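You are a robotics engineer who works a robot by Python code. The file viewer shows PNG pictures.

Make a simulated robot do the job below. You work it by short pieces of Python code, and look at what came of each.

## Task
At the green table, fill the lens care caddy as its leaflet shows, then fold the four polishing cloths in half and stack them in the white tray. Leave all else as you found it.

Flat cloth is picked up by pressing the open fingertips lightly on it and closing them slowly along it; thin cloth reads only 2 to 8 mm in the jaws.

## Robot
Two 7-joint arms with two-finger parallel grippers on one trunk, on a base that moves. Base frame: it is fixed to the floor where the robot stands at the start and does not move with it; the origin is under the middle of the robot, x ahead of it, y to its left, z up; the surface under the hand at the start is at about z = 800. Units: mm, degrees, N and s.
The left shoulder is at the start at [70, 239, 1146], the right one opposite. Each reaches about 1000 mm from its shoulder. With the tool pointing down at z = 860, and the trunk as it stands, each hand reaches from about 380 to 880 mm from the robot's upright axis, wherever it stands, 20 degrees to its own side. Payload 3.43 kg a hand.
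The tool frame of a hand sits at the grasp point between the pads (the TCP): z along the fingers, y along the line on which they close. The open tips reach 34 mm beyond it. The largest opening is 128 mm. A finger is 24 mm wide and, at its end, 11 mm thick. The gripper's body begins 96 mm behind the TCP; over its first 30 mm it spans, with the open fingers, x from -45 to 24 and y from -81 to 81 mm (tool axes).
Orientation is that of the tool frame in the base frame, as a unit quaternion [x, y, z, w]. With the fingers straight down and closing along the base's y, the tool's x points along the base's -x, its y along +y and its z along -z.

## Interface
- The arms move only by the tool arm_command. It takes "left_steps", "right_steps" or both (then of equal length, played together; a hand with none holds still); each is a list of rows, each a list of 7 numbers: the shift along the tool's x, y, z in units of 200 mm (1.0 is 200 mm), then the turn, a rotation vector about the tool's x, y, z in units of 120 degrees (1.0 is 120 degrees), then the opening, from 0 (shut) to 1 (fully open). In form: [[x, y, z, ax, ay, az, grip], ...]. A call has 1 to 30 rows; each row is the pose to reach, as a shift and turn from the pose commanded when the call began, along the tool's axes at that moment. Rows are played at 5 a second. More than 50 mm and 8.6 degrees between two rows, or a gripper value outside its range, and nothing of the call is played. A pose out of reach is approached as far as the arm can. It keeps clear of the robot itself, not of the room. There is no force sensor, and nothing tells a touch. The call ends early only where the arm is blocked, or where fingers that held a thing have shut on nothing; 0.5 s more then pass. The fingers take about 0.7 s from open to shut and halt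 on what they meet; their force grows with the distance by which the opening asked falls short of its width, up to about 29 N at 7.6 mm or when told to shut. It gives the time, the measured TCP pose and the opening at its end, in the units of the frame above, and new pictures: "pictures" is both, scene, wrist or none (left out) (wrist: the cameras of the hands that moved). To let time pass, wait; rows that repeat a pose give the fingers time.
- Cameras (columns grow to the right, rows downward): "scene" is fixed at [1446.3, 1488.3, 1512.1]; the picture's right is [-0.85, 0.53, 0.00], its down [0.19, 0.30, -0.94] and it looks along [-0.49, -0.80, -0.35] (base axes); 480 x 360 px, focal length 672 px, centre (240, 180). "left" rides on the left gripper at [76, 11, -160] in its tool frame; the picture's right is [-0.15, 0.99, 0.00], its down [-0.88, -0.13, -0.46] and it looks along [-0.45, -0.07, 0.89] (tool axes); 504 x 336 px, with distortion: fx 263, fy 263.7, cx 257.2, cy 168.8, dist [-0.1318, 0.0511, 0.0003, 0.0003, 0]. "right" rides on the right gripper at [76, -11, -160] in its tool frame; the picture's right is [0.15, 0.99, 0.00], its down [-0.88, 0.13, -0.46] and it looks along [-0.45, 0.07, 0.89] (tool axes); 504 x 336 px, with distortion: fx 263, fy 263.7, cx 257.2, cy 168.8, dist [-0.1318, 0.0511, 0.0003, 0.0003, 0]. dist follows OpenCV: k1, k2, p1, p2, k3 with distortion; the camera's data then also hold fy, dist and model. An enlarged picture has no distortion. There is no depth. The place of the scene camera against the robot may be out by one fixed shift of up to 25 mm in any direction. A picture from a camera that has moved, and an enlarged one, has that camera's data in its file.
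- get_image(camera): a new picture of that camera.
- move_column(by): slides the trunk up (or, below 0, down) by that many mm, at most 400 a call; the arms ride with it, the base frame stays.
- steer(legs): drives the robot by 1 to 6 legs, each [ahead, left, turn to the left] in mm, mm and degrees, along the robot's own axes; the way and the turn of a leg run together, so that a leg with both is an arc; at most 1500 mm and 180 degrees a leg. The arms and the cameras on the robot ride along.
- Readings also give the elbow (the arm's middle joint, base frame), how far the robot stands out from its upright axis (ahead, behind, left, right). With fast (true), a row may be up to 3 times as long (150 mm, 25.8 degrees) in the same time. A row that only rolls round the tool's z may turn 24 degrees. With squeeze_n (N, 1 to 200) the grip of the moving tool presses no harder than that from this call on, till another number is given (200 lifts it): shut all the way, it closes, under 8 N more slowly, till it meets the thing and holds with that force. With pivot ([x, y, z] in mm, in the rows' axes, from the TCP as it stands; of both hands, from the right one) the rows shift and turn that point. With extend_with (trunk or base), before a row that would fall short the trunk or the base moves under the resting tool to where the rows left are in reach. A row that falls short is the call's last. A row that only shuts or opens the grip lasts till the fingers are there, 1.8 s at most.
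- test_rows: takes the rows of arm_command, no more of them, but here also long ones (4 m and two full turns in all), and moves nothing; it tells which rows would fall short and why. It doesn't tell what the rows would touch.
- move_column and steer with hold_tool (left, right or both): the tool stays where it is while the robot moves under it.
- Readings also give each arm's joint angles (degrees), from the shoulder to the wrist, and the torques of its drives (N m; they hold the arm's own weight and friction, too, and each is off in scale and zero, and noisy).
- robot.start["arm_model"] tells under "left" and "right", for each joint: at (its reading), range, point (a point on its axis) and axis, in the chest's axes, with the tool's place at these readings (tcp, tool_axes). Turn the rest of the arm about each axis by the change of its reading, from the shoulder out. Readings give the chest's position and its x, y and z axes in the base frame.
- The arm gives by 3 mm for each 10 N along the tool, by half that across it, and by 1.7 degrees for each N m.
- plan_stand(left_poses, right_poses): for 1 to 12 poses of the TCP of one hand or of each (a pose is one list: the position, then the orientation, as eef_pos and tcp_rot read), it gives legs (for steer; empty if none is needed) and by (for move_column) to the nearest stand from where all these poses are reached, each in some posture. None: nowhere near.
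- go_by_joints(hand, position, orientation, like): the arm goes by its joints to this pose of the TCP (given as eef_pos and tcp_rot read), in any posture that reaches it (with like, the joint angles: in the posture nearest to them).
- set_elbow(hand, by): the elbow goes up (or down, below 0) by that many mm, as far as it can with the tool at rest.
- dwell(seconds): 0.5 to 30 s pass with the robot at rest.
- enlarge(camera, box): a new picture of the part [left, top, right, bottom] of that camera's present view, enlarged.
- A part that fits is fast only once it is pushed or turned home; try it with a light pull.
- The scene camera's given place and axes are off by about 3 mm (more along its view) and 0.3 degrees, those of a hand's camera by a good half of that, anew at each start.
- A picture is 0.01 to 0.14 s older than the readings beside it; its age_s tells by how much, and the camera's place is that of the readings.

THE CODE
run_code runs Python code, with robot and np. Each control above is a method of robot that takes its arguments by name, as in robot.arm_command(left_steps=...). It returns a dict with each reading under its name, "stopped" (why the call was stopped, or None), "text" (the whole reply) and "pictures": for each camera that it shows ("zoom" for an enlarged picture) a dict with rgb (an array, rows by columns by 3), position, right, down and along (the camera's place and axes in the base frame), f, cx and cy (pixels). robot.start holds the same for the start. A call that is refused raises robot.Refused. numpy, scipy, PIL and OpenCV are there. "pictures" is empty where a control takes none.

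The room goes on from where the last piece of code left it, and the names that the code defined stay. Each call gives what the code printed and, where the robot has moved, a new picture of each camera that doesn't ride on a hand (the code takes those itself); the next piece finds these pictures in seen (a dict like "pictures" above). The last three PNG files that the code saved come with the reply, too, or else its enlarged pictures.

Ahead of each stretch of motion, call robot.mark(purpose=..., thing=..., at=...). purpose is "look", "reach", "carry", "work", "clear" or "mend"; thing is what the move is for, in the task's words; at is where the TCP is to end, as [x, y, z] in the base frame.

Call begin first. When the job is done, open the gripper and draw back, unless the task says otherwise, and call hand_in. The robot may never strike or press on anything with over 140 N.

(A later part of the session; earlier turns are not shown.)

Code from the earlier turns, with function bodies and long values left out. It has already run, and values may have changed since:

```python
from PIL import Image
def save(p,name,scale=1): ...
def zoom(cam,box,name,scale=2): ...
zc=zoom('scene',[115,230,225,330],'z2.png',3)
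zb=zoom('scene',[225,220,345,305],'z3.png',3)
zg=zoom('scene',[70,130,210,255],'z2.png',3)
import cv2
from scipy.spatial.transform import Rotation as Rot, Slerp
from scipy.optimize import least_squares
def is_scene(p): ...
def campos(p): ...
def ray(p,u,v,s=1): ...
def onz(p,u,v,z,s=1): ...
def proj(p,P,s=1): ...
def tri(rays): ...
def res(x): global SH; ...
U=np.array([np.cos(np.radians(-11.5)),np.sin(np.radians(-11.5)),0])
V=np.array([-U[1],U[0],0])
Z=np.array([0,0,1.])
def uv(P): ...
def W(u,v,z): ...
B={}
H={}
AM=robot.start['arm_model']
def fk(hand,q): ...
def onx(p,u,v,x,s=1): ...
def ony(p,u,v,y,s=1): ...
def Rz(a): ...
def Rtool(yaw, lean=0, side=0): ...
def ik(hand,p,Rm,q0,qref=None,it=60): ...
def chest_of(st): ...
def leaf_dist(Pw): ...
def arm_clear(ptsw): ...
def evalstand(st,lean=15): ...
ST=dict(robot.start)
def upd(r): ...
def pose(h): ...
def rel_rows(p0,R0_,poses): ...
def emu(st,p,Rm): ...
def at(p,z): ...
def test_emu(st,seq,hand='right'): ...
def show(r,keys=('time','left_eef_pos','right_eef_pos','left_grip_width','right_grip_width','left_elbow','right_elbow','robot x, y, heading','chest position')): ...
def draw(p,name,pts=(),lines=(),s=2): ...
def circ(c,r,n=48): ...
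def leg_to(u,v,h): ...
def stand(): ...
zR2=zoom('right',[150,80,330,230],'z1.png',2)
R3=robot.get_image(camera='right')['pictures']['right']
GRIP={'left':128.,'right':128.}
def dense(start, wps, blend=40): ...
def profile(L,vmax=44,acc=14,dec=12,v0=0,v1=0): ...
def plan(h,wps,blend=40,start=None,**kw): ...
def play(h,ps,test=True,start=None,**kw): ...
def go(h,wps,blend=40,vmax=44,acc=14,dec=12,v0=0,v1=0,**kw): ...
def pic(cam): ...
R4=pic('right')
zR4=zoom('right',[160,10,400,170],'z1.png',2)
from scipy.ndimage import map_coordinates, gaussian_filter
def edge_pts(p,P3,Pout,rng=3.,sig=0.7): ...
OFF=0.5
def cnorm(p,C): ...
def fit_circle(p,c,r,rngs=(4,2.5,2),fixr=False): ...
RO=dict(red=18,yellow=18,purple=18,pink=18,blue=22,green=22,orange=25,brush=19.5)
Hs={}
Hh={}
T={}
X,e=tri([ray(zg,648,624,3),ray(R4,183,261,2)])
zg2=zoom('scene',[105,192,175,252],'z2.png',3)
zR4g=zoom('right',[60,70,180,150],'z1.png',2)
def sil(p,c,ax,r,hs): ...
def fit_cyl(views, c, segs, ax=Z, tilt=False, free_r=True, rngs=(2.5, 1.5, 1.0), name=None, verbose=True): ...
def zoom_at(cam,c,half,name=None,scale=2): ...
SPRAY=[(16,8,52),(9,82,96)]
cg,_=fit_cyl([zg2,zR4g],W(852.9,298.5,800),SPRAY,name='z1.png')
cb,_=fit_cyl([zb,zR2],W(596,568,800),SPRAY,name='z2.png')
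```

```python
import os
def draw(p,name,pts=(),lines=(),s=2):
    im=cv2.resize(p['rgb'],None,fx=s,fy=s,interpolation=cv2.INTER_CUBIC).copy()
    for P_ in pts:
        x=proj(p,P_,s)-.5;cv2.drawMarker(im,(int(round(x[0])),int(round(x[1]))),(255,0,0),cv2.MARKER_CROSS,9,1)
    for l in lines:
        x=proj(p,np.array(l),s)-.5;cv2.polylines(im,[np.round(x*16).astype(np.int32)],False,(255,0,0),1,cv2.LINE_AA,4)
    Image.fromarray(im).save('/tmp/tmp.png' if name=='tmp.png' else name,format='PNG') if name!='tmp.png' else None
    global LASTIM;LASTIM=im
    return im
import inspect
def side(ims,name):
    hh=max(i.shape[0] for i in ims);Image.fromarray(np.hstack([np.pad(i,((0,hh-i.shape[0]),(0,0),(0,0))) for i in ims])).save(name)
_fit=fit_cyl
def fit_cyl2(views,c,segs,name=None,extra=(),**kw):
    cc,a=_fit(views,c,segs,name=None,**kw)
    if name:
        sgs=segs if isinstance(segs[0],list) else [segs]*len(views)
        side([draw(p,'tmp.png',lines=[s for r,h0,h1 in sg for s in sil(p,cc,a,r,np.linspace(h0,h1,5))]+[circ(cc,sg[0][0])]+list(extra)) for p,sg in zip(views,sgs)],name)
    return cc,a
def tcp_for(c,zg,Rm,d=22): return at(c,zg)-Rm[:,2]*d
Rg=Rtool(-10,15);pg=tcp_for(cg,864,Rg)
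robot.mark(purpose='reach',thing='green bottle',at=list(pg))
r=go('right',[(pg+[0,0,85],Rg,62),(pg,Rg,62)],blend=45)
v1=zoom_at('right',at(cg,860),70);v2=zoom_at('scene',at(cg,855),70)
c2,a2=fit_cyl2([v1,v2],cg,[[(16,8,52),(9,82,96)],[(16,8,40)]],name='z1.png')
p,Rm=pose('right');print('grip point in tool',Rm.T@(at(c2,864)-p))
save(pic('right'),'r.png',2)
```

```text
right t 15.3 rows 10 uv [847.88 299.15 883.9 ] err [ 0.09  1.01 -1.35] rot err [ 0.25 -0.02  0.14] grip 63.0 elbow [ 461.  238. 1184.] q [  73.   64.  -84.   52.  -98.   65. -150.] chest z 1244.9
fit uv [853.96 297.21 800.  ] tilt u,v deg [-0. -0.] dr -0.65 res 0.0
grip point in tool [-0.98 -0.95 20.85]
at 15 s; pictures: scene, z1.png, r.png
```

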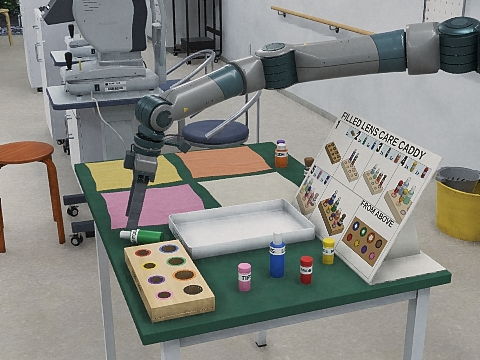

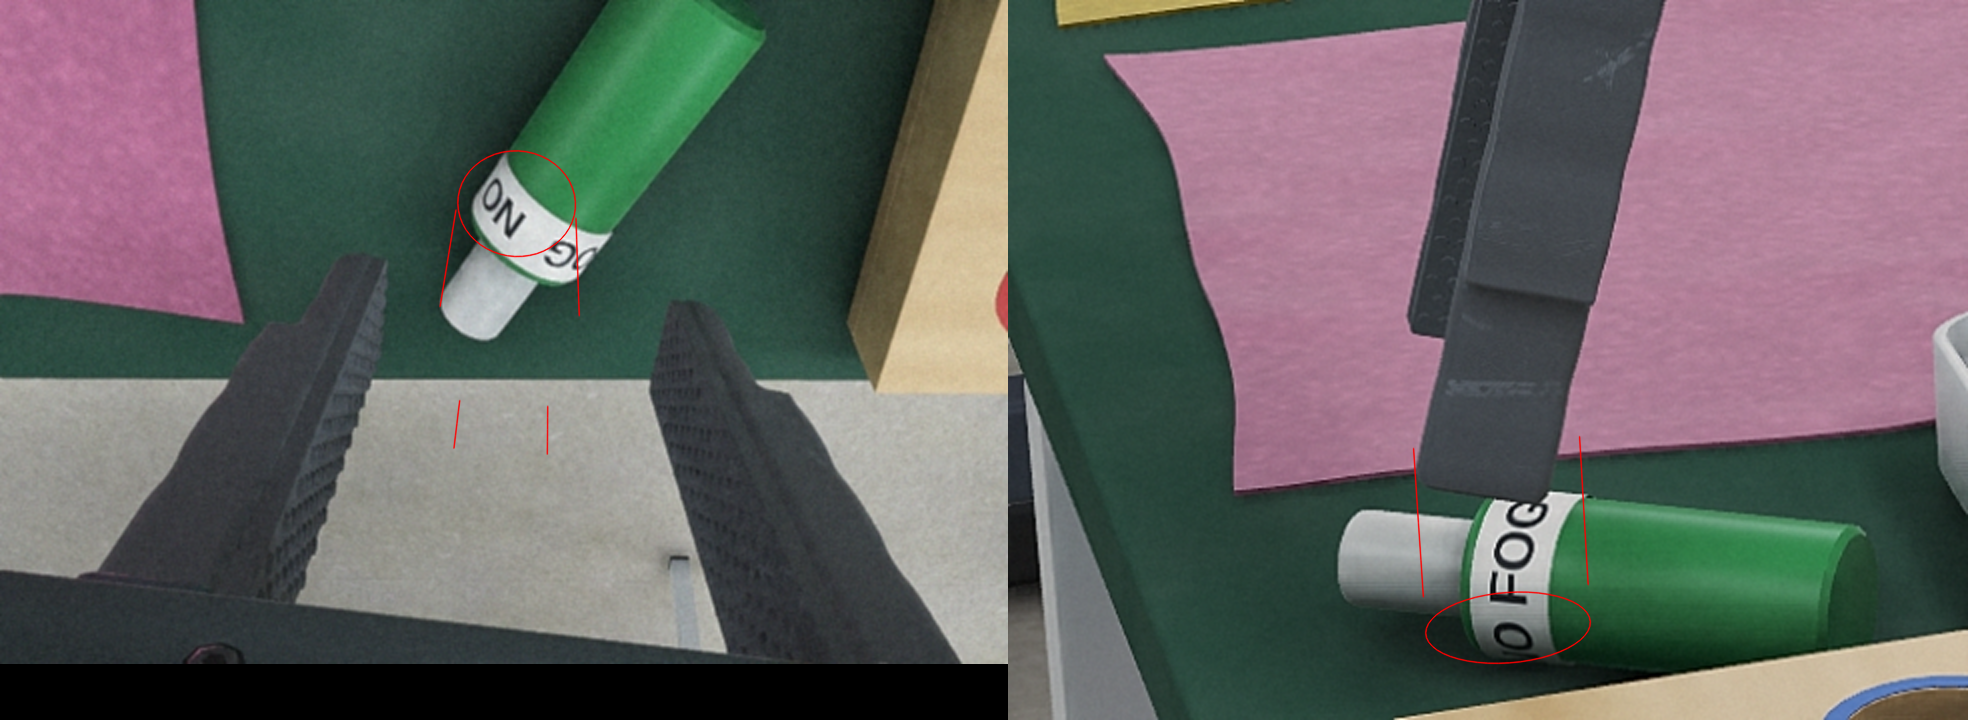

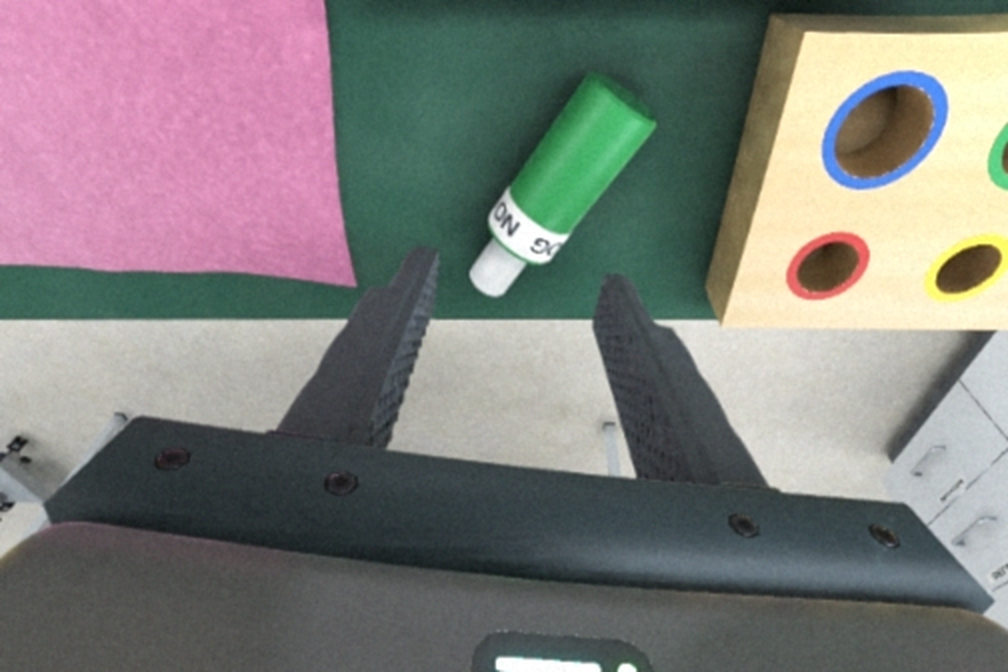

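```python
g0=GRIP['right'];GRIP['right']=100
for p_,R_,g_ in plan('right',[(pg+[0,0,85],Rg,62),(pg,Rg,62)],blend=45,start=(W(789.8,499.1,1010.4),Rtool(-5,15))): print(uv(p_),round(g_))
GRIP['right']=g0
vs=zoom_at('scene',W(830,310,820),60,'z1.png',2);vh=zoom_at('right',W(830,310,816),70,'z2.png',2)
print({k:round(float(np.linalg.norm(fit_circle(pic('scene') if 0 else zoom_at('scene',H[k],30),Hs[k],RO[k],(4,2.5,2))[0]-Hs[k])),2) for k in ('blue','pink')})
```

```text
[ 793.23  487.24 1008.03] 98
[ 800.1   463.53 1003.29] 93
[810.4  427.97 996.19] 87
[821.19 390.71 988.74] 80
[831.98 353.45 981.3 ] 72
[841.75 319.69 970.84] 66
[847.07 301.32 947.15] 63
[847.99 298.14 917.57] 62
[847.99 298.14 896.02] 62
[847.99 298.14 885.25] 62
{'blue': 0.06, 'pink': 0.14}
at 15 s; pictures: z1.png, z2.png
```

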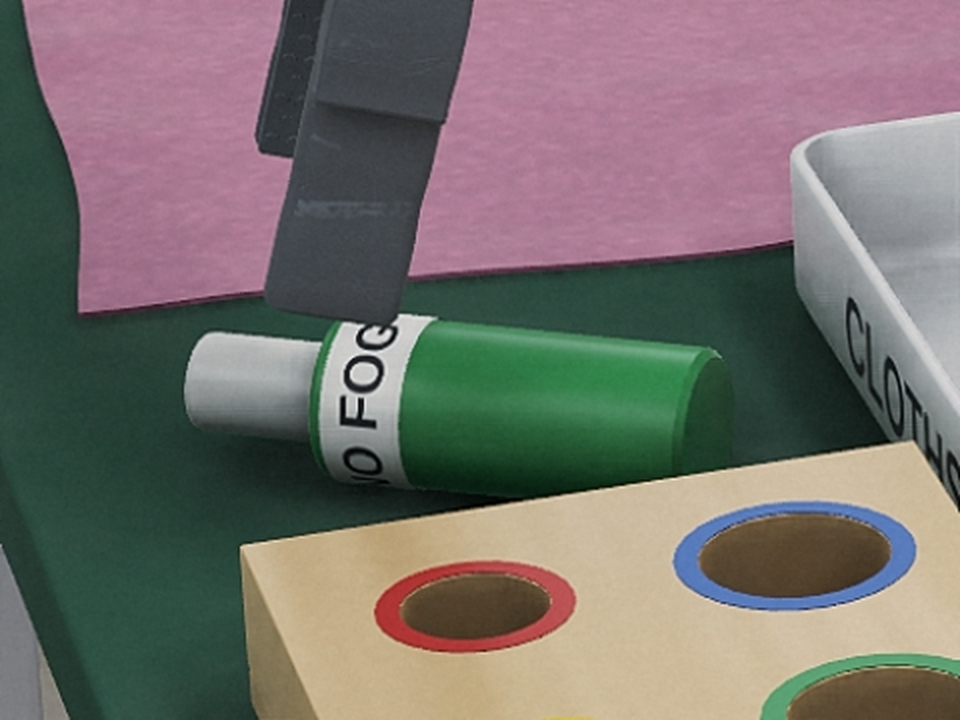

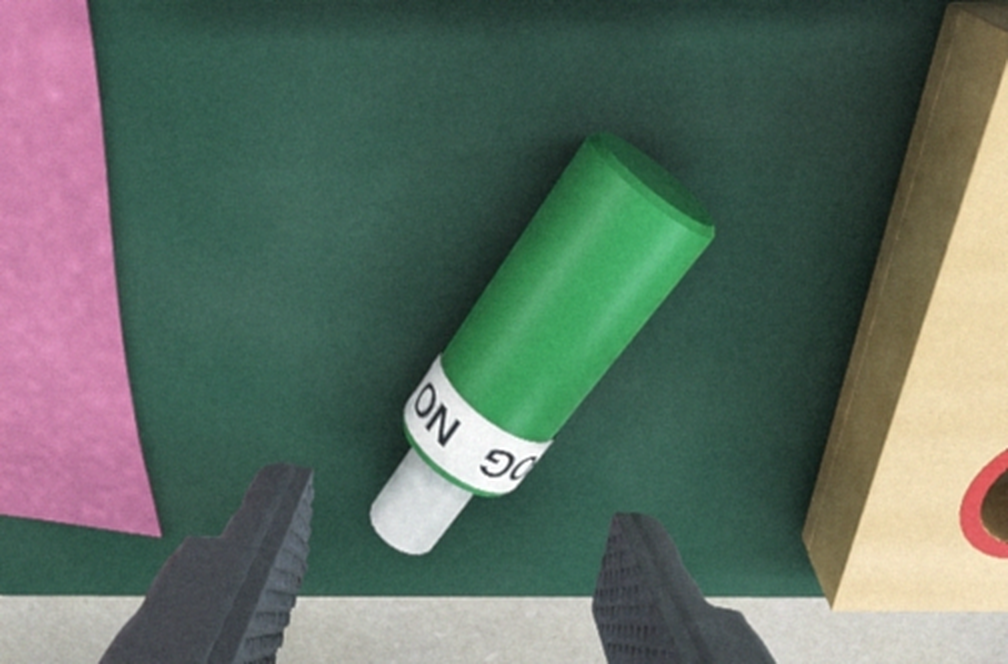

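```python
def fit_axis(views,c,a,segs,rngs=(2.5,1.5,1.0),name=None,zfix=None,extra=()):
    c=np.array(c,float);a=np.array(a,float)/np.linalg.norm(a)
    e1=np.cross(a,Z if abs(a[2])<.8 else U);e1/=np.linalg.norm(e1);e2=np.cross(a,e1);x=np.zeros(5)
    if not isinstance(segs[0],list): segs=[segs]*len(views)
    def ca(x):
        aa=a+e1*x[2]/100+e2*x[3]/100;return c+e1*x[0]+e2*x[1],aa/np.linalg.norm(aa)
    def geo(x,p,sg):
        cc,aa=ca(x);return [s for r,h0,h1 in sg for s in sil(p,cc,aa,r+x[4],np.linspace(h0,h1,max(4,int((h1-h0)/1.2))))]
    for rng in rngs:
        obs=[]
        for p,sg in zip(views,segs):
            sc=p['f']/((c-campos(p))@p['along']);o=[]
            for S_ in geo(x,p,sg):
                xx=proj(p,S_);t=xx[-1]-xx[0];n=np.tile(np.array([t[1],-t[0]])/np.linalg.norm(t),(len(xx),1))
                e,w=edge_pts(p,S_,n,max(rng*sc,1.5));o.append((e,n,w/sc))
            obs.append(o)
        def f(x):
            res=[((proj(p,S_)-e)*n).sum(1)*w for p,sg,o in zip(views,segs,obs) for S_,(e,n,w) in zip(geo(x,p,sg),o)]
            return np.concatenate(res+[x[:4]*0.02,[x[4]*.5]])
        s=least_squares(f,x,loss='soft_l1',f_scale=0.15);x=s.x
    cc,aa=ca(x);print('axis fit uv',uv(cc),'dir',uv(aa)*100,'dr',round(x[4],2),'res',round(float(np.median(np.abs(s.fun))),2))
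    if name:
        def cir(cc,r): t=np.linspace(0,2*np.pi,49)[:,None];f1=np.cross(aa,e2);f1/=np.linalg.norm(f1);return cc+r*(np.cos(t)*f1+np.sin(t)*np.cross(aa,f1))
        side([draw(p,'tmp.png',lines=geo(x,p,sg)+[cir(cc,sg[0][0])]+list(extra)) for p,sg in zip(views,segs)],name)
    return cc,aa
b0,e=tri([ray(vh,652,183,2),ray(vs,706,418,2)]);b1,e1=tri([ray(vh,399,533,2),ray(vs,197,381,2)]);print(uv(b0),e,uv(b1),e1,np.linalg.norm(b1-b0))
gb,ga=fit_axis([vh,vs],b0,b1-b0,[[(16,6,52),(9,82,95)],[(16,30,52),(9,82,95)]],name='z1.png')
az=np.degrees(np.arctan2(ga@V,ga@U));print('az',az)
def chk(st,items,q=None,hand='right'):
    c,Rc=chest_of(st);q=np.array(ST[hand+'_joint angles'] if q is None else q)
    for k,p,Rm in items:
        q,e,pts=ik(hand,Rc.T@(p-c),Rc.T@Rm,q,qref=q,it=45);rg=np.array(AM[hand]['range']);mg=np.minimum(q-rg[:,0],rg[:,1]-q);pw=pts@Rc.T+c
        print('  ',k,q.round(),round(e,1),'margin',mg.min().round(),'clear',round(arm_clear(pw)),'elbow',uv(pw[3]).round(),'wrist',uv(pw[5]).round())
al=25
ga_h=ga*[1,1,0];ga_h/=np.linalg.norm(ga_h)
gp=at(gb+ga*62,816)
Rp=Rtool(az+180,al)   # camera on the cap side, fingers point toward the bottle's bottom
for st in [(40,360,45,100),(50,340,40,100)]:
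  for yw in (0,25):
    Ri=Rtool(yw+180,al-90)
    print(st,yw);chk(st,[('up',gp+[0,0,120]-22*Rp[:,2],Rp),('pick',gp-22*Rp[:,2],Rp),('mid',W(800,380,960),Rtool((az+yw)/2+180,al-45)),('ins',at(H['green'],869)-22*Ri[:,2],Ri)],q=[73,64,-84,52,-98,65,10])
```

```text
[794.6  339.7  816.53] [0.3, 0.3] [881.76 283.13 813.64] [0.3, 0.3] 103.954499854243
axis fit uv [795.22 340.81 813.47] dir [ 83.06 -55.69   0.25] dr 0.36 res 0.07
az -33.838478496775046
(40, 360, 45, 100) 0
   up [ 78.  73. -85.  65. -67.  91.  70.] 0.0 margin 24.0 clear 116 elbow [ 653.   68. 1215.] wrist [ 937.  245. 1170.]
   pick [ 64.  67. -84.  57. -65.  81.  62.] 0.0 margin 34.0 clear 112 elbow [ 657.   96. 1165.] wrist [ 937.  245. 1050.]
   mid [  78.   72.  -86.  111. -115.   89.  102.] 0.0 margin 26.0 clear 116 elbow [ 655.   74. 1215.] wrist [ 723.  403. 1182.]
   ins [  82.   46. -127.  113. -164.   99.  136.] 19.2 margin 0.0 clear 112 elbow [ 685.  256. 1186.] wrist [567. 495. 978.]
(40, 360, 45, 100) 25
   up [ 78.  73. -85.  65. -67.  91.  70.] 0.0 margin 24.0 clear 116 elbow [ 653.   68. 1215.] wrist [ 937.  245. 1170.]
   pick [ 64.  67. -84.  57. -65.  81.  62.] 0.0 margin 34.0 clear 112 elbow [ 657.   96. 1165.] wrist [ 937.  245. 1050.]
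   mid [  76.   74.  -83.  112. -116.   85.   89.] 0.0 margin 30.0 clear 116 elbow [ 648.   57. 1214.] wrist [ 720.  386. 1182.]
   ins [  56.   65.  -94.  123. -164.   77.  107.] 247.8 margin 0.0 clear 107 elbow [ 647.   95. 1128.] wrist [569. 395. 993.]
(50, 340, 40, 100) 0
   up [ 80.  64. -87.  64. -67.  90.  73.] 0.0 margin 25.0 clear 126 elbow [ 661.   55. 1212.] wrist [ 937.  245. 1170.]
   pick [ 68.  59. -86.  56. -67.  81.  65.] 0.0 margin 34.0 clear 122 elbow [ 662.   81. 1157.] wrist [ 937.  245. 1050.]
   mid [  84.   62.  -92.  108. -114.   89.  104.] 0.0 margin 26.0 clear 126 elbow [ 668.   72. 1221.] wrist [ 723.  403. 1182.]
   ins [  81.   37. -124.  109. -164.   99.  133.] 4.3 margin 0.0 clear 117 elbow [ 680.  244. 1174.] wrist [567. 495. 978.]
(50, 340, 40, 100) 25
   up [ 80.  64. -87.  64. -67.  90.  73.] 0.0 margin 25.0 clear 126 elbow [ 661.   55. 1212.] wrist [ 937.  245. 1170.]
   pick [ 68.  59. -86.  56. -67.  81.  65.] 0.0 margin 34.0 clear 122 elbow [ 662.   81. 1157.] wrist [ 937.  245. 1050.]
   mid [  82.   64.  -90.  109. -116.   85.   92.] 0.0 margin 30.0 clear 126 elbow [ 662.   55. 1216.] wrist [ 720.  386. 1182.]
   ins [  70.   55. -111.  119. -164.   78.  112.] 219.1 margin 0.0 clear 119 elbow [ 666.  109. 1145.] wrist [573. 395. 990.]
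at 15 s; pictures: z1.png
```

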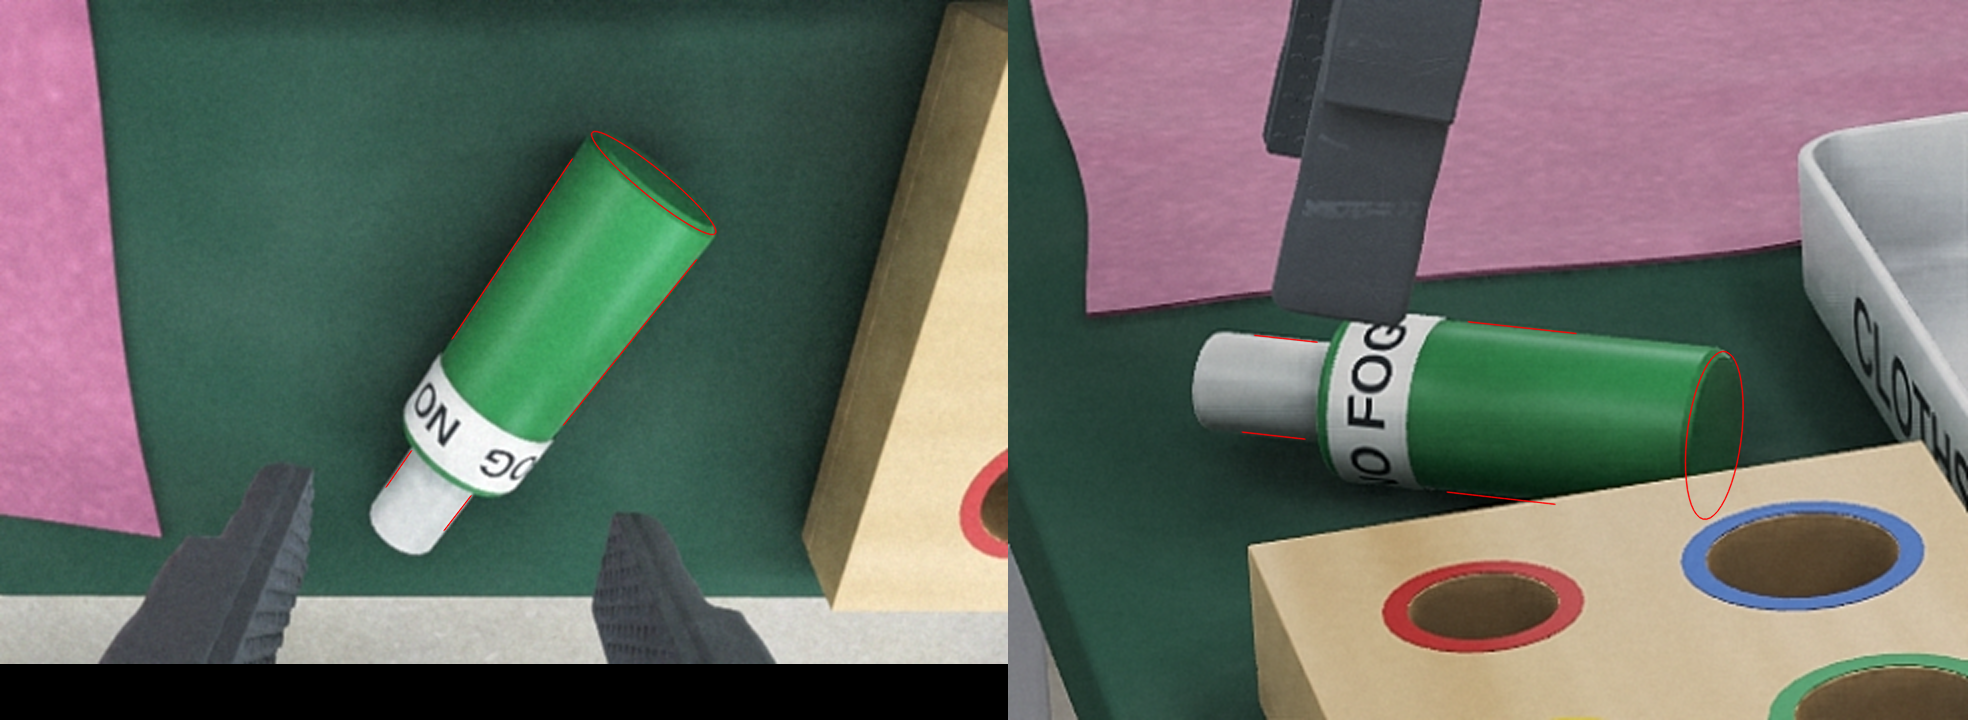

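```python
al=28
gp=at(gb+ga*60,814)
Rp=Rtool(az+180,al)
for st in [(40,355,45,100),(30,370,40,100)]:
  for yw in (45,60,75):
    Ri=Rtool(yw+180,al-90)
    print(st,yw);chk(st,[('pick',gp-22*Rp[:,2],Rp),('mid',W(800,380,960),Rtool((az+yw)/2+180,al-45)),('ins',at(H['green'],867)-22*Ri[:,2],Ri),('out',at(H['green'],960)-80*Ri[:,2],Ri),('blue',at(cb,890),Rtool(30,15)),('bluehole',at(H['blue'],890),Rtool(0,15))],q=[73,64,-84,52,-98,65,10])
```

```text
(40, 355, 45, 100) 45
   pick [ 63.  65. -82.  53. -63.  83.  59.] 0.0 margin 32.0 clear 112 elbow [ 659.  102. 1156.] wrist [ 946.  240. 1042.]
   mid [  74.   75.  -81.  111. -112.   82.   77.] 0.0 margin 33.0 clear 117 elbow [ 645.   47. 1213.] wrist [ 731.  373. 1186.]
   ins [  -2.   49.   -9.  116. -164.   44.   37.] 3.6 margin 0.0 clear 74 elbow [503.  26. 960.] wrist [640. 334. 988.]
   out [  -4.   45.   11.  133. -150.   65.   25.] 0.0 margin 11.0 clear 69 elbow [485.  26. 946.] wrist [ 604.  298. 1108.]
   blue [  61.   48.  -74.  122. -125.   94.  -95.] 0.0 margin 21.0 clear 101 elbow [ 664.  223. 1102.] wrist [ 544.  538. 1118.]
   bluehole [  67.   65.  -80.  103. -117.   80.  -95.] 0.0 margin 35.0 clear 114 elbow [ 663.  106. 1172.] wrist [ 740.  431. 1118.]
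(40, 355, 45, 100) 60
   pick [ 63.  65. -82.  53. -63.  83.  59.] 0.0 margin 32.0 clear 112 elbow [ 659.  102. 1156.] wrist [ 946.  240. 1042.]
   mid [  73.   76.  -80.  111. -112.   80.   69.] 0.0 margin 33.0 clear 117 elbow [ 641.   40. 1213.] wrist [ 733.  364. 1186.]
   ins [  -1.   59.  -14.  109. -140.   27.   19.] 0.0 margin 24.0 clear 92 elbow [ 537.   -4. 1021.] wrist [687. 298. 988.]
   out [ -13.   59.   14.  124. -126.   44.   11.] 0.0 margin 20.0 clear 97 elbow [ 511.  -40. 1032.] wrist [ 661.  253. 1108.]
   blue [  61.   48.  -75.  122. -125.   93.  -95.] 0.0 margin 22.0 clear 101 elbow [ 665.  223. 1104.] wrist [ 544.  538. 1118.]
   bluehole [  68.   65.  -80.  103. -116.   80.  -95.] 0.0 margin 35.0 clear 114 elbow [ 663.  106. 1173.] wrist [ 740.  431. 1118.]
(40, 355, 45, 100) 75
   pick [ 63.  65. -82.  53. -63.  83.  59.] 0.0 margin 32.0 clear 112 elbow [ 659.  102. 1156.] wrist [ 946.  240. 1042.]
   mid [  72.   77.  -79.  111. -111.   77.   60.] 0.0 margin 33.0 clear 117 elbow [ 638.   33. 1213.] wrist [ 735.  356. 1186.]
   ins [  63.   77. -100.  100. -124.   -7.   19.] 0.0 margin 40.0 clear 116 elbow [ 629.   24. 1184.] wrist [742. 275. 988.]
   out [  22.   91.  -46.  109. -164.  -10.  114.] 304.5 margin 0.0 clear 118 elbow [ 582.  -49. 1240.] wrist [ 742.  216. 1104.]
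   blue [  20.   -3.   -3.  130. -164.  115.  172.] 356.2 margin 0.0 clear -64 elbow [369. 381. 857.] wrist [ 505.  519. 1134.]
   bluehole [  28.    9.   21.  110. -164.  115.  172.] 332.6 margin 0.0 clear 12 elbow [477. 339. 890.] wrist [ 703.  424. 1128.]
(30, 370, 40, 100) 45
   pick [ 66.  56. -83.  43. -66.  87.  56.] 0.0 margin 28.0 clear 107 elbow [ 643.  128. 1145.] wrist [ 946.  240. 1042.]
   mid [  78.   69.  -84.  106. -112.   81.   74.] 0.0 margin 34.0 clear 118 elbow [ 628.   52. 1211.] wrist [ 731.  373. 1186.]
   ins [   6.   47.  -15.  112. -161.   43.   32.] 0.0 margin 3.0 clear 66 elbow [485.  36. 953.] wrist [640. 334. 988.]
   out [   3.   46.    2.  129. -149.   63.   24.] 0.0 margin 15.0 clear 68 elbow [477.  25. 954.] wrist [ 604.  298. 1108.]
   blue [  65.   44.  -79.  119. -124.   91.  -98.] 0.0 margin 24.0 clear 97 elbow [ 647.  216. 1113.] wrist [ 544.  538. 1118.]
   bluehole [  72.   60.  -85.   98. -115.   79.  -98.] 0.0 margin 36.0 clear 112 elbow [ 645.  111. 1174.] wrist [ 740.  431. 1118.]
(30, 370, 40, 100) 60
   pick [ 66.  56. -83.  43. -66.  87.  56.] 0.0 margin 28.0 clear 107 elbow [ 643.  128. 1145.] wrist [ 946.  240. 1042.]
   mid [  77.   70.  -83.  107. -111.   79.   66.] 0.0 margin 36.0 clear 118 elbow [ 624.   45. 1210.] wrist [ 733.  364. 1186.]
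   ins [  13.   61.  -31.  105. -139.   23.   20.] 0.0 margin 25.0 clear 93 elbow [ 536.   -0. 1039.] wrist [687. 298. 988.]
   out [  -0.   68.   -5.  120. -127.   36.   17.] 0.0 margin 24.0 clear 106 elbow [ 518.  -52. 1083.] wrist [ 661.  253. 1108.]
   blue [  68.   44.  -83.  119. -123.   89.  -96.] 0.0 margin 25.0 clear 100 elbow [ 651.  218. 1127.] wrist [ 544.  538. 1118.]
   bluehole [  73.   60.  -87.   98. -115.   78.  -98.] 0.0 margin 37.0 clear 112 elbow [ 646.  112. 1179.] wrist [ 740.  431. 1118.]
(30, 370, 40, 100) 75
   pick [ 66.  56. -83.  43. -66.  87.  56.] 0.0 margin 28.0 clear 107 elbow [ 643.  128. 1145.] wrist [ 946.  240. 1042.]
   mid [  76.   71.  -82.  106. -110.   77.   57.] 0.0 margin 38.0 clear 118 elbow [ 621.   38. 1209.] wrist [ 735.  356. 1186.]
   ins [  77.   70. -115.   95. -130.  -10.   27.] 0.0 margin 32.0 clear 117 elbow [ 618.   36. 1193.] wrist [742. 275. 988.]
   out [ 141.   94. -141.  106. -164.  -38.  138.] 665.5 margin 0.0 clear 122 elbow [ 525.  -88. 1223.] wrist [ 750.  164. 1225.]
   blue [  78.   47.  -96.  120. -119.   78.  172.] 504.5 margin 0.0 clear 110 elbow [ 663.  209. 1180.] wrist [ 554.  524. 1124.]
   bluehole [  31.    8.   16.  106. -164.  115.  172.] 318.1 margin 0.0 clear 1 elbow [471. 335. 900.] wrist [ 707.  422. 1126.]
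at 15 s; pictures: none, as the robot has not moved
```

```python
st2=(40,355,45,100)
for yw in (105,120):
    Ri=Rtool(yw+180,al-90)
    items=[('pick',gp-22*Rp[:,2],Rp),('lift',gp-22*Rp[:,2]+[0,0,50],Rp),('m1',W(830,360,930),Rtool(30+180,al-15)),('m2',W(810,430,950),Rtool(85+180,al-50)),('over',at(H['green'],915)-22*Ri[:,2],Ri),('ins',at(H['green'],867)-22*Ri[:,2],Ri),('out',at(H['green'],935)-70*Ri[:,2],Ri),('m3',W(700,500,990),Rtool(170,0)),('m4',W(620,550,990),Rtool(90,10)),('blue',at(cb,890),Rtool(30,15)),('bluehole',at(H['blue'],890),Rtool(0,15))]
    print(yw);chk(st2,items,q=[73,64,-84,52,-98,65,10])
    seq=[(W(800,250,990),Rtool(70,10)),(gp-22*Rp[:,2]+[0,0,90],Rp)]+[(p,R_) for _,p,R_ in items[:7]]
    print(test_emu(st2,seq))
```

```text
105
   pick [ 63.  65. -82.  53. -63.  83.  59.] 0.0 margin 32.0 clear 112 elbow [ 659.  102. 1156.] wrist [ 946.  240. 1042.]
   lift [ 68.  68. -83.  58. -64.  87.  63.] 0.0 margin 28.0 clear 114 elbow [ 658.   86. 1180.] wrist [ 946.  240. 1092.]
   m1 [ 82.  64. -92.  77. -85.  92.  28.] 0.0 margin 23.0 clear 117 elbow [ 673.  122. 1216.] wrist [ 876.  386. 1160.]
   m2 [ 73.  75. -81.  97. -88.  63. -20.] 0.0 margin 47.0 clear 117 elbow [ 644.   46. 1210.] wrist [ 802.  342. 1169.]
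   over [ 40.  70. -54.  78. -38.  53. -87.] 0.0 margin 62.0 clear 109 elbow [ 627.   47. 1127.] wrist [ 860.  275. 1036.]
   ins [ 36.  66. -52.  74. -38.  53. -92.] 0.0 margin 62.0 clear 105 elbow [ 623.   60. 1097.] wrist [860. 275. 988.]
   out [ 38.  75. -49.  79. -37.  57. -86.] 0.0 margin 58.0 clear 113 elbow [ 619.   20. 1151.] wrist [ 871.  234. 1079.]
   m3 [ 80.  59. -80. 107. -94.  93. 102.] 0.0 margin 22.0 clear 116 elbow [ 682.  163. 1211.] wrist [ 700.  500. 1226.]
   m4 [  64.   54.  -60.  119. -102.   95.  172.] 118.2 margin 0.0 clear 108 elbow [ 674.  185. 1141.] wrist [ 620.  509. 1222.]
   blue [  20.   -3.   -3.  130. -164.  115.  172.] 356.1 margin 0.0 clear -64 elbow [369. 381. 857.] wrist [ 505.  519. 1134.]
   bluehole [  28.    9.   21.  110. -164.  115.  172.] 332.6 margin 0.0 clear 12 elbow [477. 339. 890.] wrist [ 703.  424. 1128.]
right hand would fall short: row 1, 2, 3, 4, 5 (row 1: joint 7 at its end (1 is at the shoulder); short by 103.0 mm and 28.0 degrees; another posture of the arm reaches the last pose; with extend_with the robot looks for a place from which the rows are in reach)
120
   pick [ 63.  65. -82.  53. -63.  83.  59.] 0.0 margin 32.0 clear 112 elbow [ 659.  102. 1156.] wrist [ 946.  240. 1042.]
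   lift [ 68.  68. -83.  58. -64.  87.  63.] 0.0 margin 28.0 clear 114 elbow [ 658.   86. 1180.] wrist [ 946.  240. 1092.]
   m1 [ 82.  64. -92.  77. -85.  92.  28.] 0.0 margin 23.0 clear 117 elbow [ 673.  122. 1216.] wrist [ 876.  386. 1160.]
   m2 [ 73.  75. -81.  97. -88.  63. -20.] 0.0 margin 47.0 clear 117 elbow [ 644.   46. 1210.] wrist [ 802.  342. 1169.]
   over [ 49.  62. -56.  62. -41.  75. -95.] 0.0 margin 40.0 clear 105 elbow [ 647.  106. 1112.] wrist [ 915.  298. 1036.]
   ins [  46.   58.  -57.   56.  -40.   75. -101.] 0.0 margin 40.0 clear 101 elbow [ 644.  122. 1089.] wrist [915. 298. 988.]
   out [ 53.  65. -58.  60. -39.  80. -95.] 0.0 margin 35.0 clear 109 elbow [ 650.   91. 1137.] wrist [ 936.  261. 1079.]
   m3 [ 82.  59. -83. 107. -94.  92. 103.] 0.0 margin 23.0 clear 116 elbow [ 683.  162. 1217.] wrist [ 700.  500. 1226.]
   m4 [  66.   54.  -62.  119. -101.   94.  172.] 119.6 margin 0.0 clear 109 elbow [ 675.  184. 1148.] wrist [ 620.  509. 1222.]
   blue [  20.   -3.   -3.  130. -164.  115.  172.] 356.1 margin 0.0 clear -64 elbow [369. 381. 857.] wrist [ 505.  519. 1134.]
   bluehole [  28.    9.   21.  110. -164.  115.  172.] 332.6 margin 0.0 clear 12 elbow [477. 339. 890.] wrist [ 703.  424. 1128.]
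right hand would fall short: row 1, 2, 3, 4, 5 (row 1: joint 7 at its end (1 is at the shoulder); short by 103.0 mm and 28.0 degrees; another posture of the arm reaches the last pose; with extend_with the robot looks for a place from which the rows are in reach)
at 15 s; pictures: scene
```

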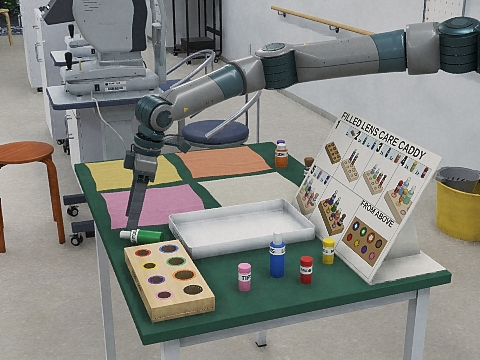

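```python
st2=(35,345,45,100)
pk=gp-22*Rp[:,2];app=pk-Rp[:,2]*30+[0,0,85]
c2_,Rc2=chest_of(st2);c1_,Rc1=chest_of(stand())
app1=c1_+Rc1@Rc2.T@(app-c2_);Rp1=Rc1@Rc2.T@Rp
print(uv(app),uv(app1))
p,Rm=pose('right')
robot.mark(purpose='mend',thing='green bottle',at=list(pk))
wps=[(p+[0,0,45]-U*10,Rtool(-15,15),64),(W(770,320,955),Rtool(-85,5),66),(W(730,330,955),Rtool(-160,10),68),(app1,Rp1,70)]
r=go('right',wps,blend=30,vmax=46)
x0=list(ST['robot x, y, heading'])
l1=leg_to(-80,490,37);w=W(-80,490,0);ST['robot x, y, heading']=[w[0],w[1],37-11.5];l2=leg_to(*st2[:3]);ST['robot x, y, heading']=x0
print(l1,l2)
r=upd(robot.steer(legs=[l1,l2]));show(r);print(stand(),uv(pose('right')[0]))
vh=zoom_at('right',gb+ga*50,70);vs=zoom_at('scene',gb+ga*50,60)
gb2,ga2=fit_axis([vh,vs],gb,ga,[[(16,6,52),(9,82,95)],[(16,30,52),(9,82,95)]],name='z1.png',rngs=(4,2.5,1.5,1))
```

```text
[865.33 293.81 944.91] [701.01 363.25 943.81]
Traceback (most recent call last):
  File "code23", line 10, in <module>
    r=go('right',wps,blend=30,vmax=46)
  File "code15", line 45, in go
    return play(h,plan(h,wps,blend,vmax=vmax,acc=acc,dec=dec,v0=v0,v1=v1),**kw)
  File "code15", line 38, in play
    if 'every row' not in t: raise RuntimeError(t)
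                             ^^^^^^^^^^^^^^^^^^^^^
RuntimeError: right hand would fall short: row 25, 26, 27, 28, 29, 30 (row 25: joint 7 at its end (1 is at the shoulder); short by 2.0 mm and 137.0 degrees; another posture of the arm reaches the last pose; with extend_with the robot looks for a place from which the rows are in reach)
at 15 s; pictures: scene
```

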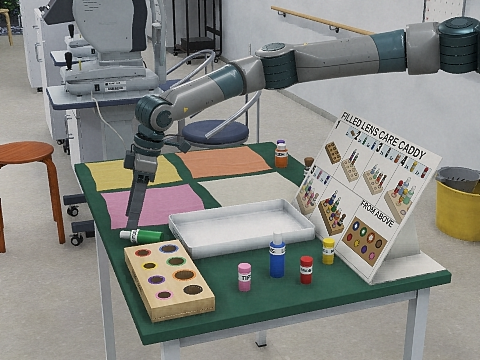

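```python
def rel_rows(p0,R0_,poses):
    rows=[];prev=np.zeros(3)
    for p,Rm,g in poses:
        rv=Rot.from_matrix(R0_.T@Rm).as_rotvec();n=np.linalg.norm(rv)
        if n>1e-3:
            alt=rv*(1-2*np.pi/n)
            if np.linalg.norm(alt-prev)<np.linalg.norm(rv-prev): rv=alt
        prev=rv;rows.append([float(v) for v in list(R0_.T@(p-p0)/200)+list(np.degrees(rv)/120)+[np.clip(g/128,0,1)]])
    return rows
ps=plan('right',wps,blend=30,vmax=49,acc=22,dec=18);print(len(ps))
r=play('right',ps)
x0=list(ST['robot x, y, heading'])
l1=leg_to(-80,490,37);w=W(-80,490,0);ST['robot x, y, heading']=[w[0],w[1],37-11.5];l2=leg_to(*st2[:3]);ST['robot x, y, heading']=x0
print(l1,l2)
if not r['stopped'] and np.linalg.norm(pose('right')[0]-app1)<5:
    r=upd(robot.steer(legs=[l1,l2]));show(r);print(stand(),uv(pose('right')[0]))
    vh=zoom_at('right',gb+ga*50,70);vs=zoom_at('scene',gb+ga*50,60)
    gb2,ga2=fit_axis([vh,vs],gb,ga,[[(16,6,52),(9,82,95)],[(16,30,52),(9,82,95)]],name='z1.png',rngs=(4,2.5,1.5,1))
```

```text
29
right t 21.5 rows 29 uv [700.88 362.61 944.3 ] err [-0.26 -0.59  0.49] rot err [ 0.14 -0.01 -0.18] grip 69.1 elbow [ 442.  207. 1191.] q [ 70.  69. -73.  57. -69.  96.  66.] chest z 1245.5
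[-64.28907658514852, -114.32700743503763, 6.5] [-8.343733550734378, -185.02994309297554, 8.0]
stopped: None {'time': 24.4, 'left_eef_pos': [274.4, 825.1, 1161.0], 'right_eef_pos': [907.9, 113.6, 943.4], 'left_grip_width': 128.0, 'right_grip_width': 69.1, 'left_elbow': [-25.0, 983.0, 1353.0], 'right_elbow': [657.0, -54.0, 1190.0], 'robot x, y, heading': [104.0, 336.4, 33.4], 'chest position': [109.5, 333.1, 1245.5]}
[ 34.84 350.38  44.9   99.5 ] [867.03 292.33 943.4 ]
axis fit uv [792.98 337.47 811.38] dir [ 83.08 -55.65   0.23] dr 0.47 res 0.12
at 24 s; pictures: scene, z1.png
```

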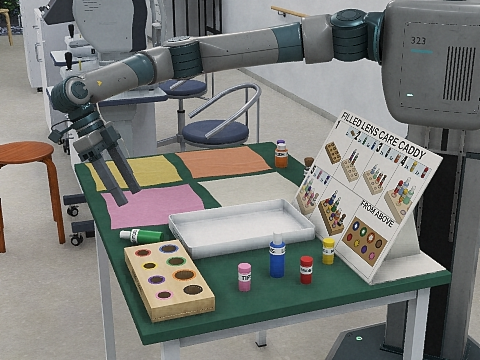

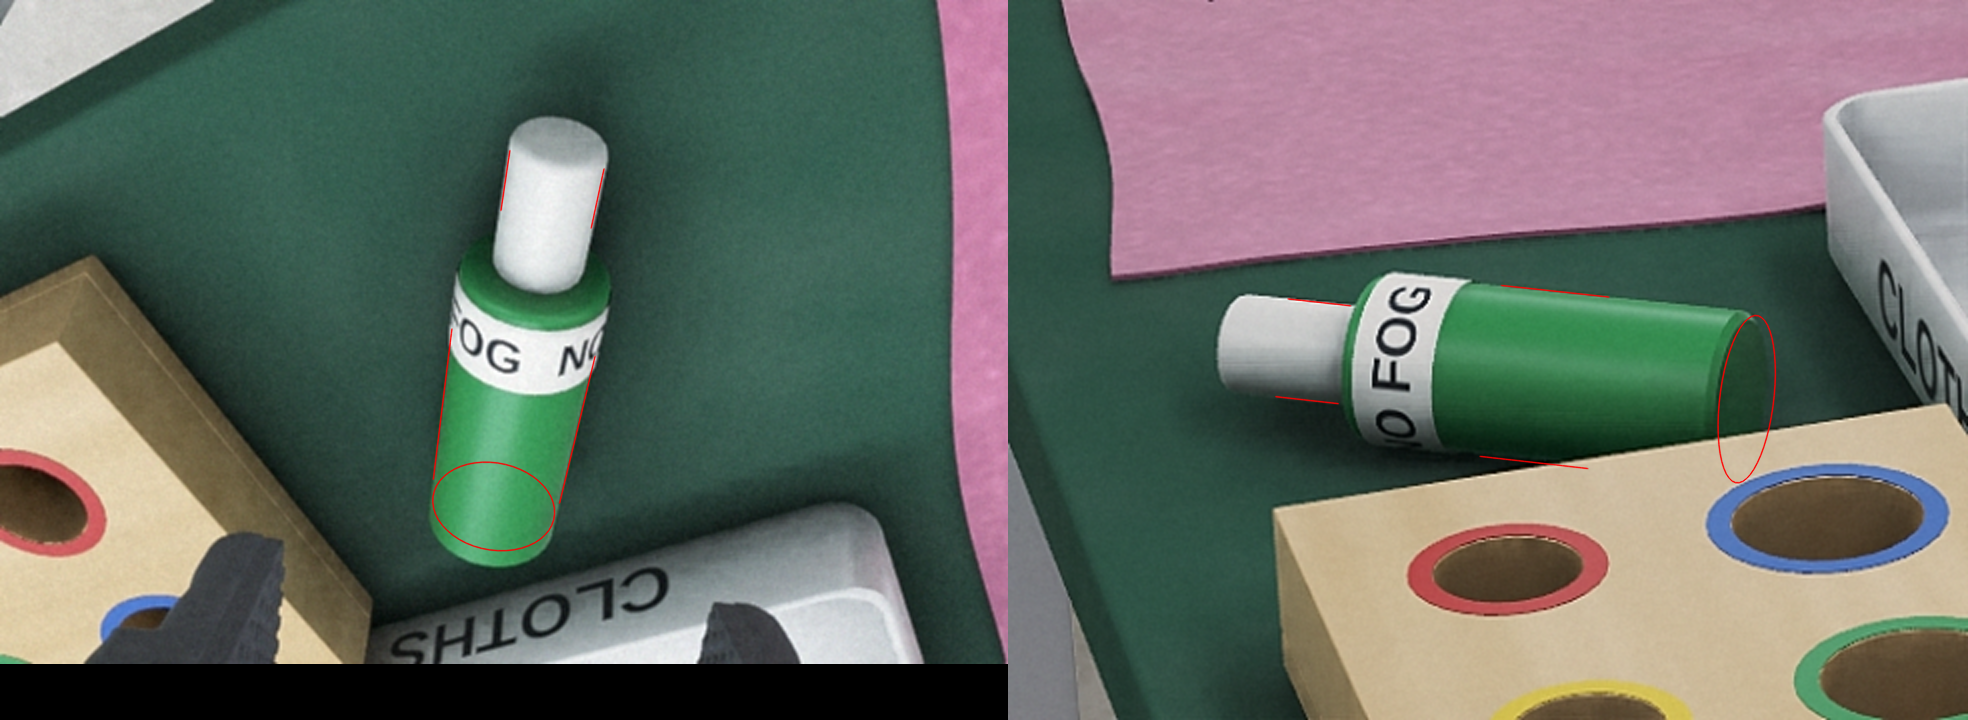

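```python
def finger_lines(h,p=None,Rm=None,w=None):
    if p is None:p,Rm=pose(h)
    if w is None:w=ST[h+'_grip_width']
    out=[]
    for s in (1,-1):
        a=np.array([[12,s*w/2,-30],[12,s*w/2,34],[-12,s*w/2,34],[-12,s*w/2,-30]],float);out.append(p+a@Rm.T)
    return out
p,Rm=pose('right');POSE5=(p,Rm,ST['right_grip_width'])
f5=zoom_at('right',p+Rm[:,2]*20,42);draw(f5,'z1.png',lines=finger_lines('right'),s=3)
s5=zoom_at('scene',p+Rm[:,2]*10,50);draw(s5,'z2.png',lines=finger_lines('right'),s=3)
R5=pic('right');draw(R5,'z3.png',pts=list(Hh.values()),s=3)
```

```text
at 24 s; pictures: z1.png, z2.png, z3.png
```

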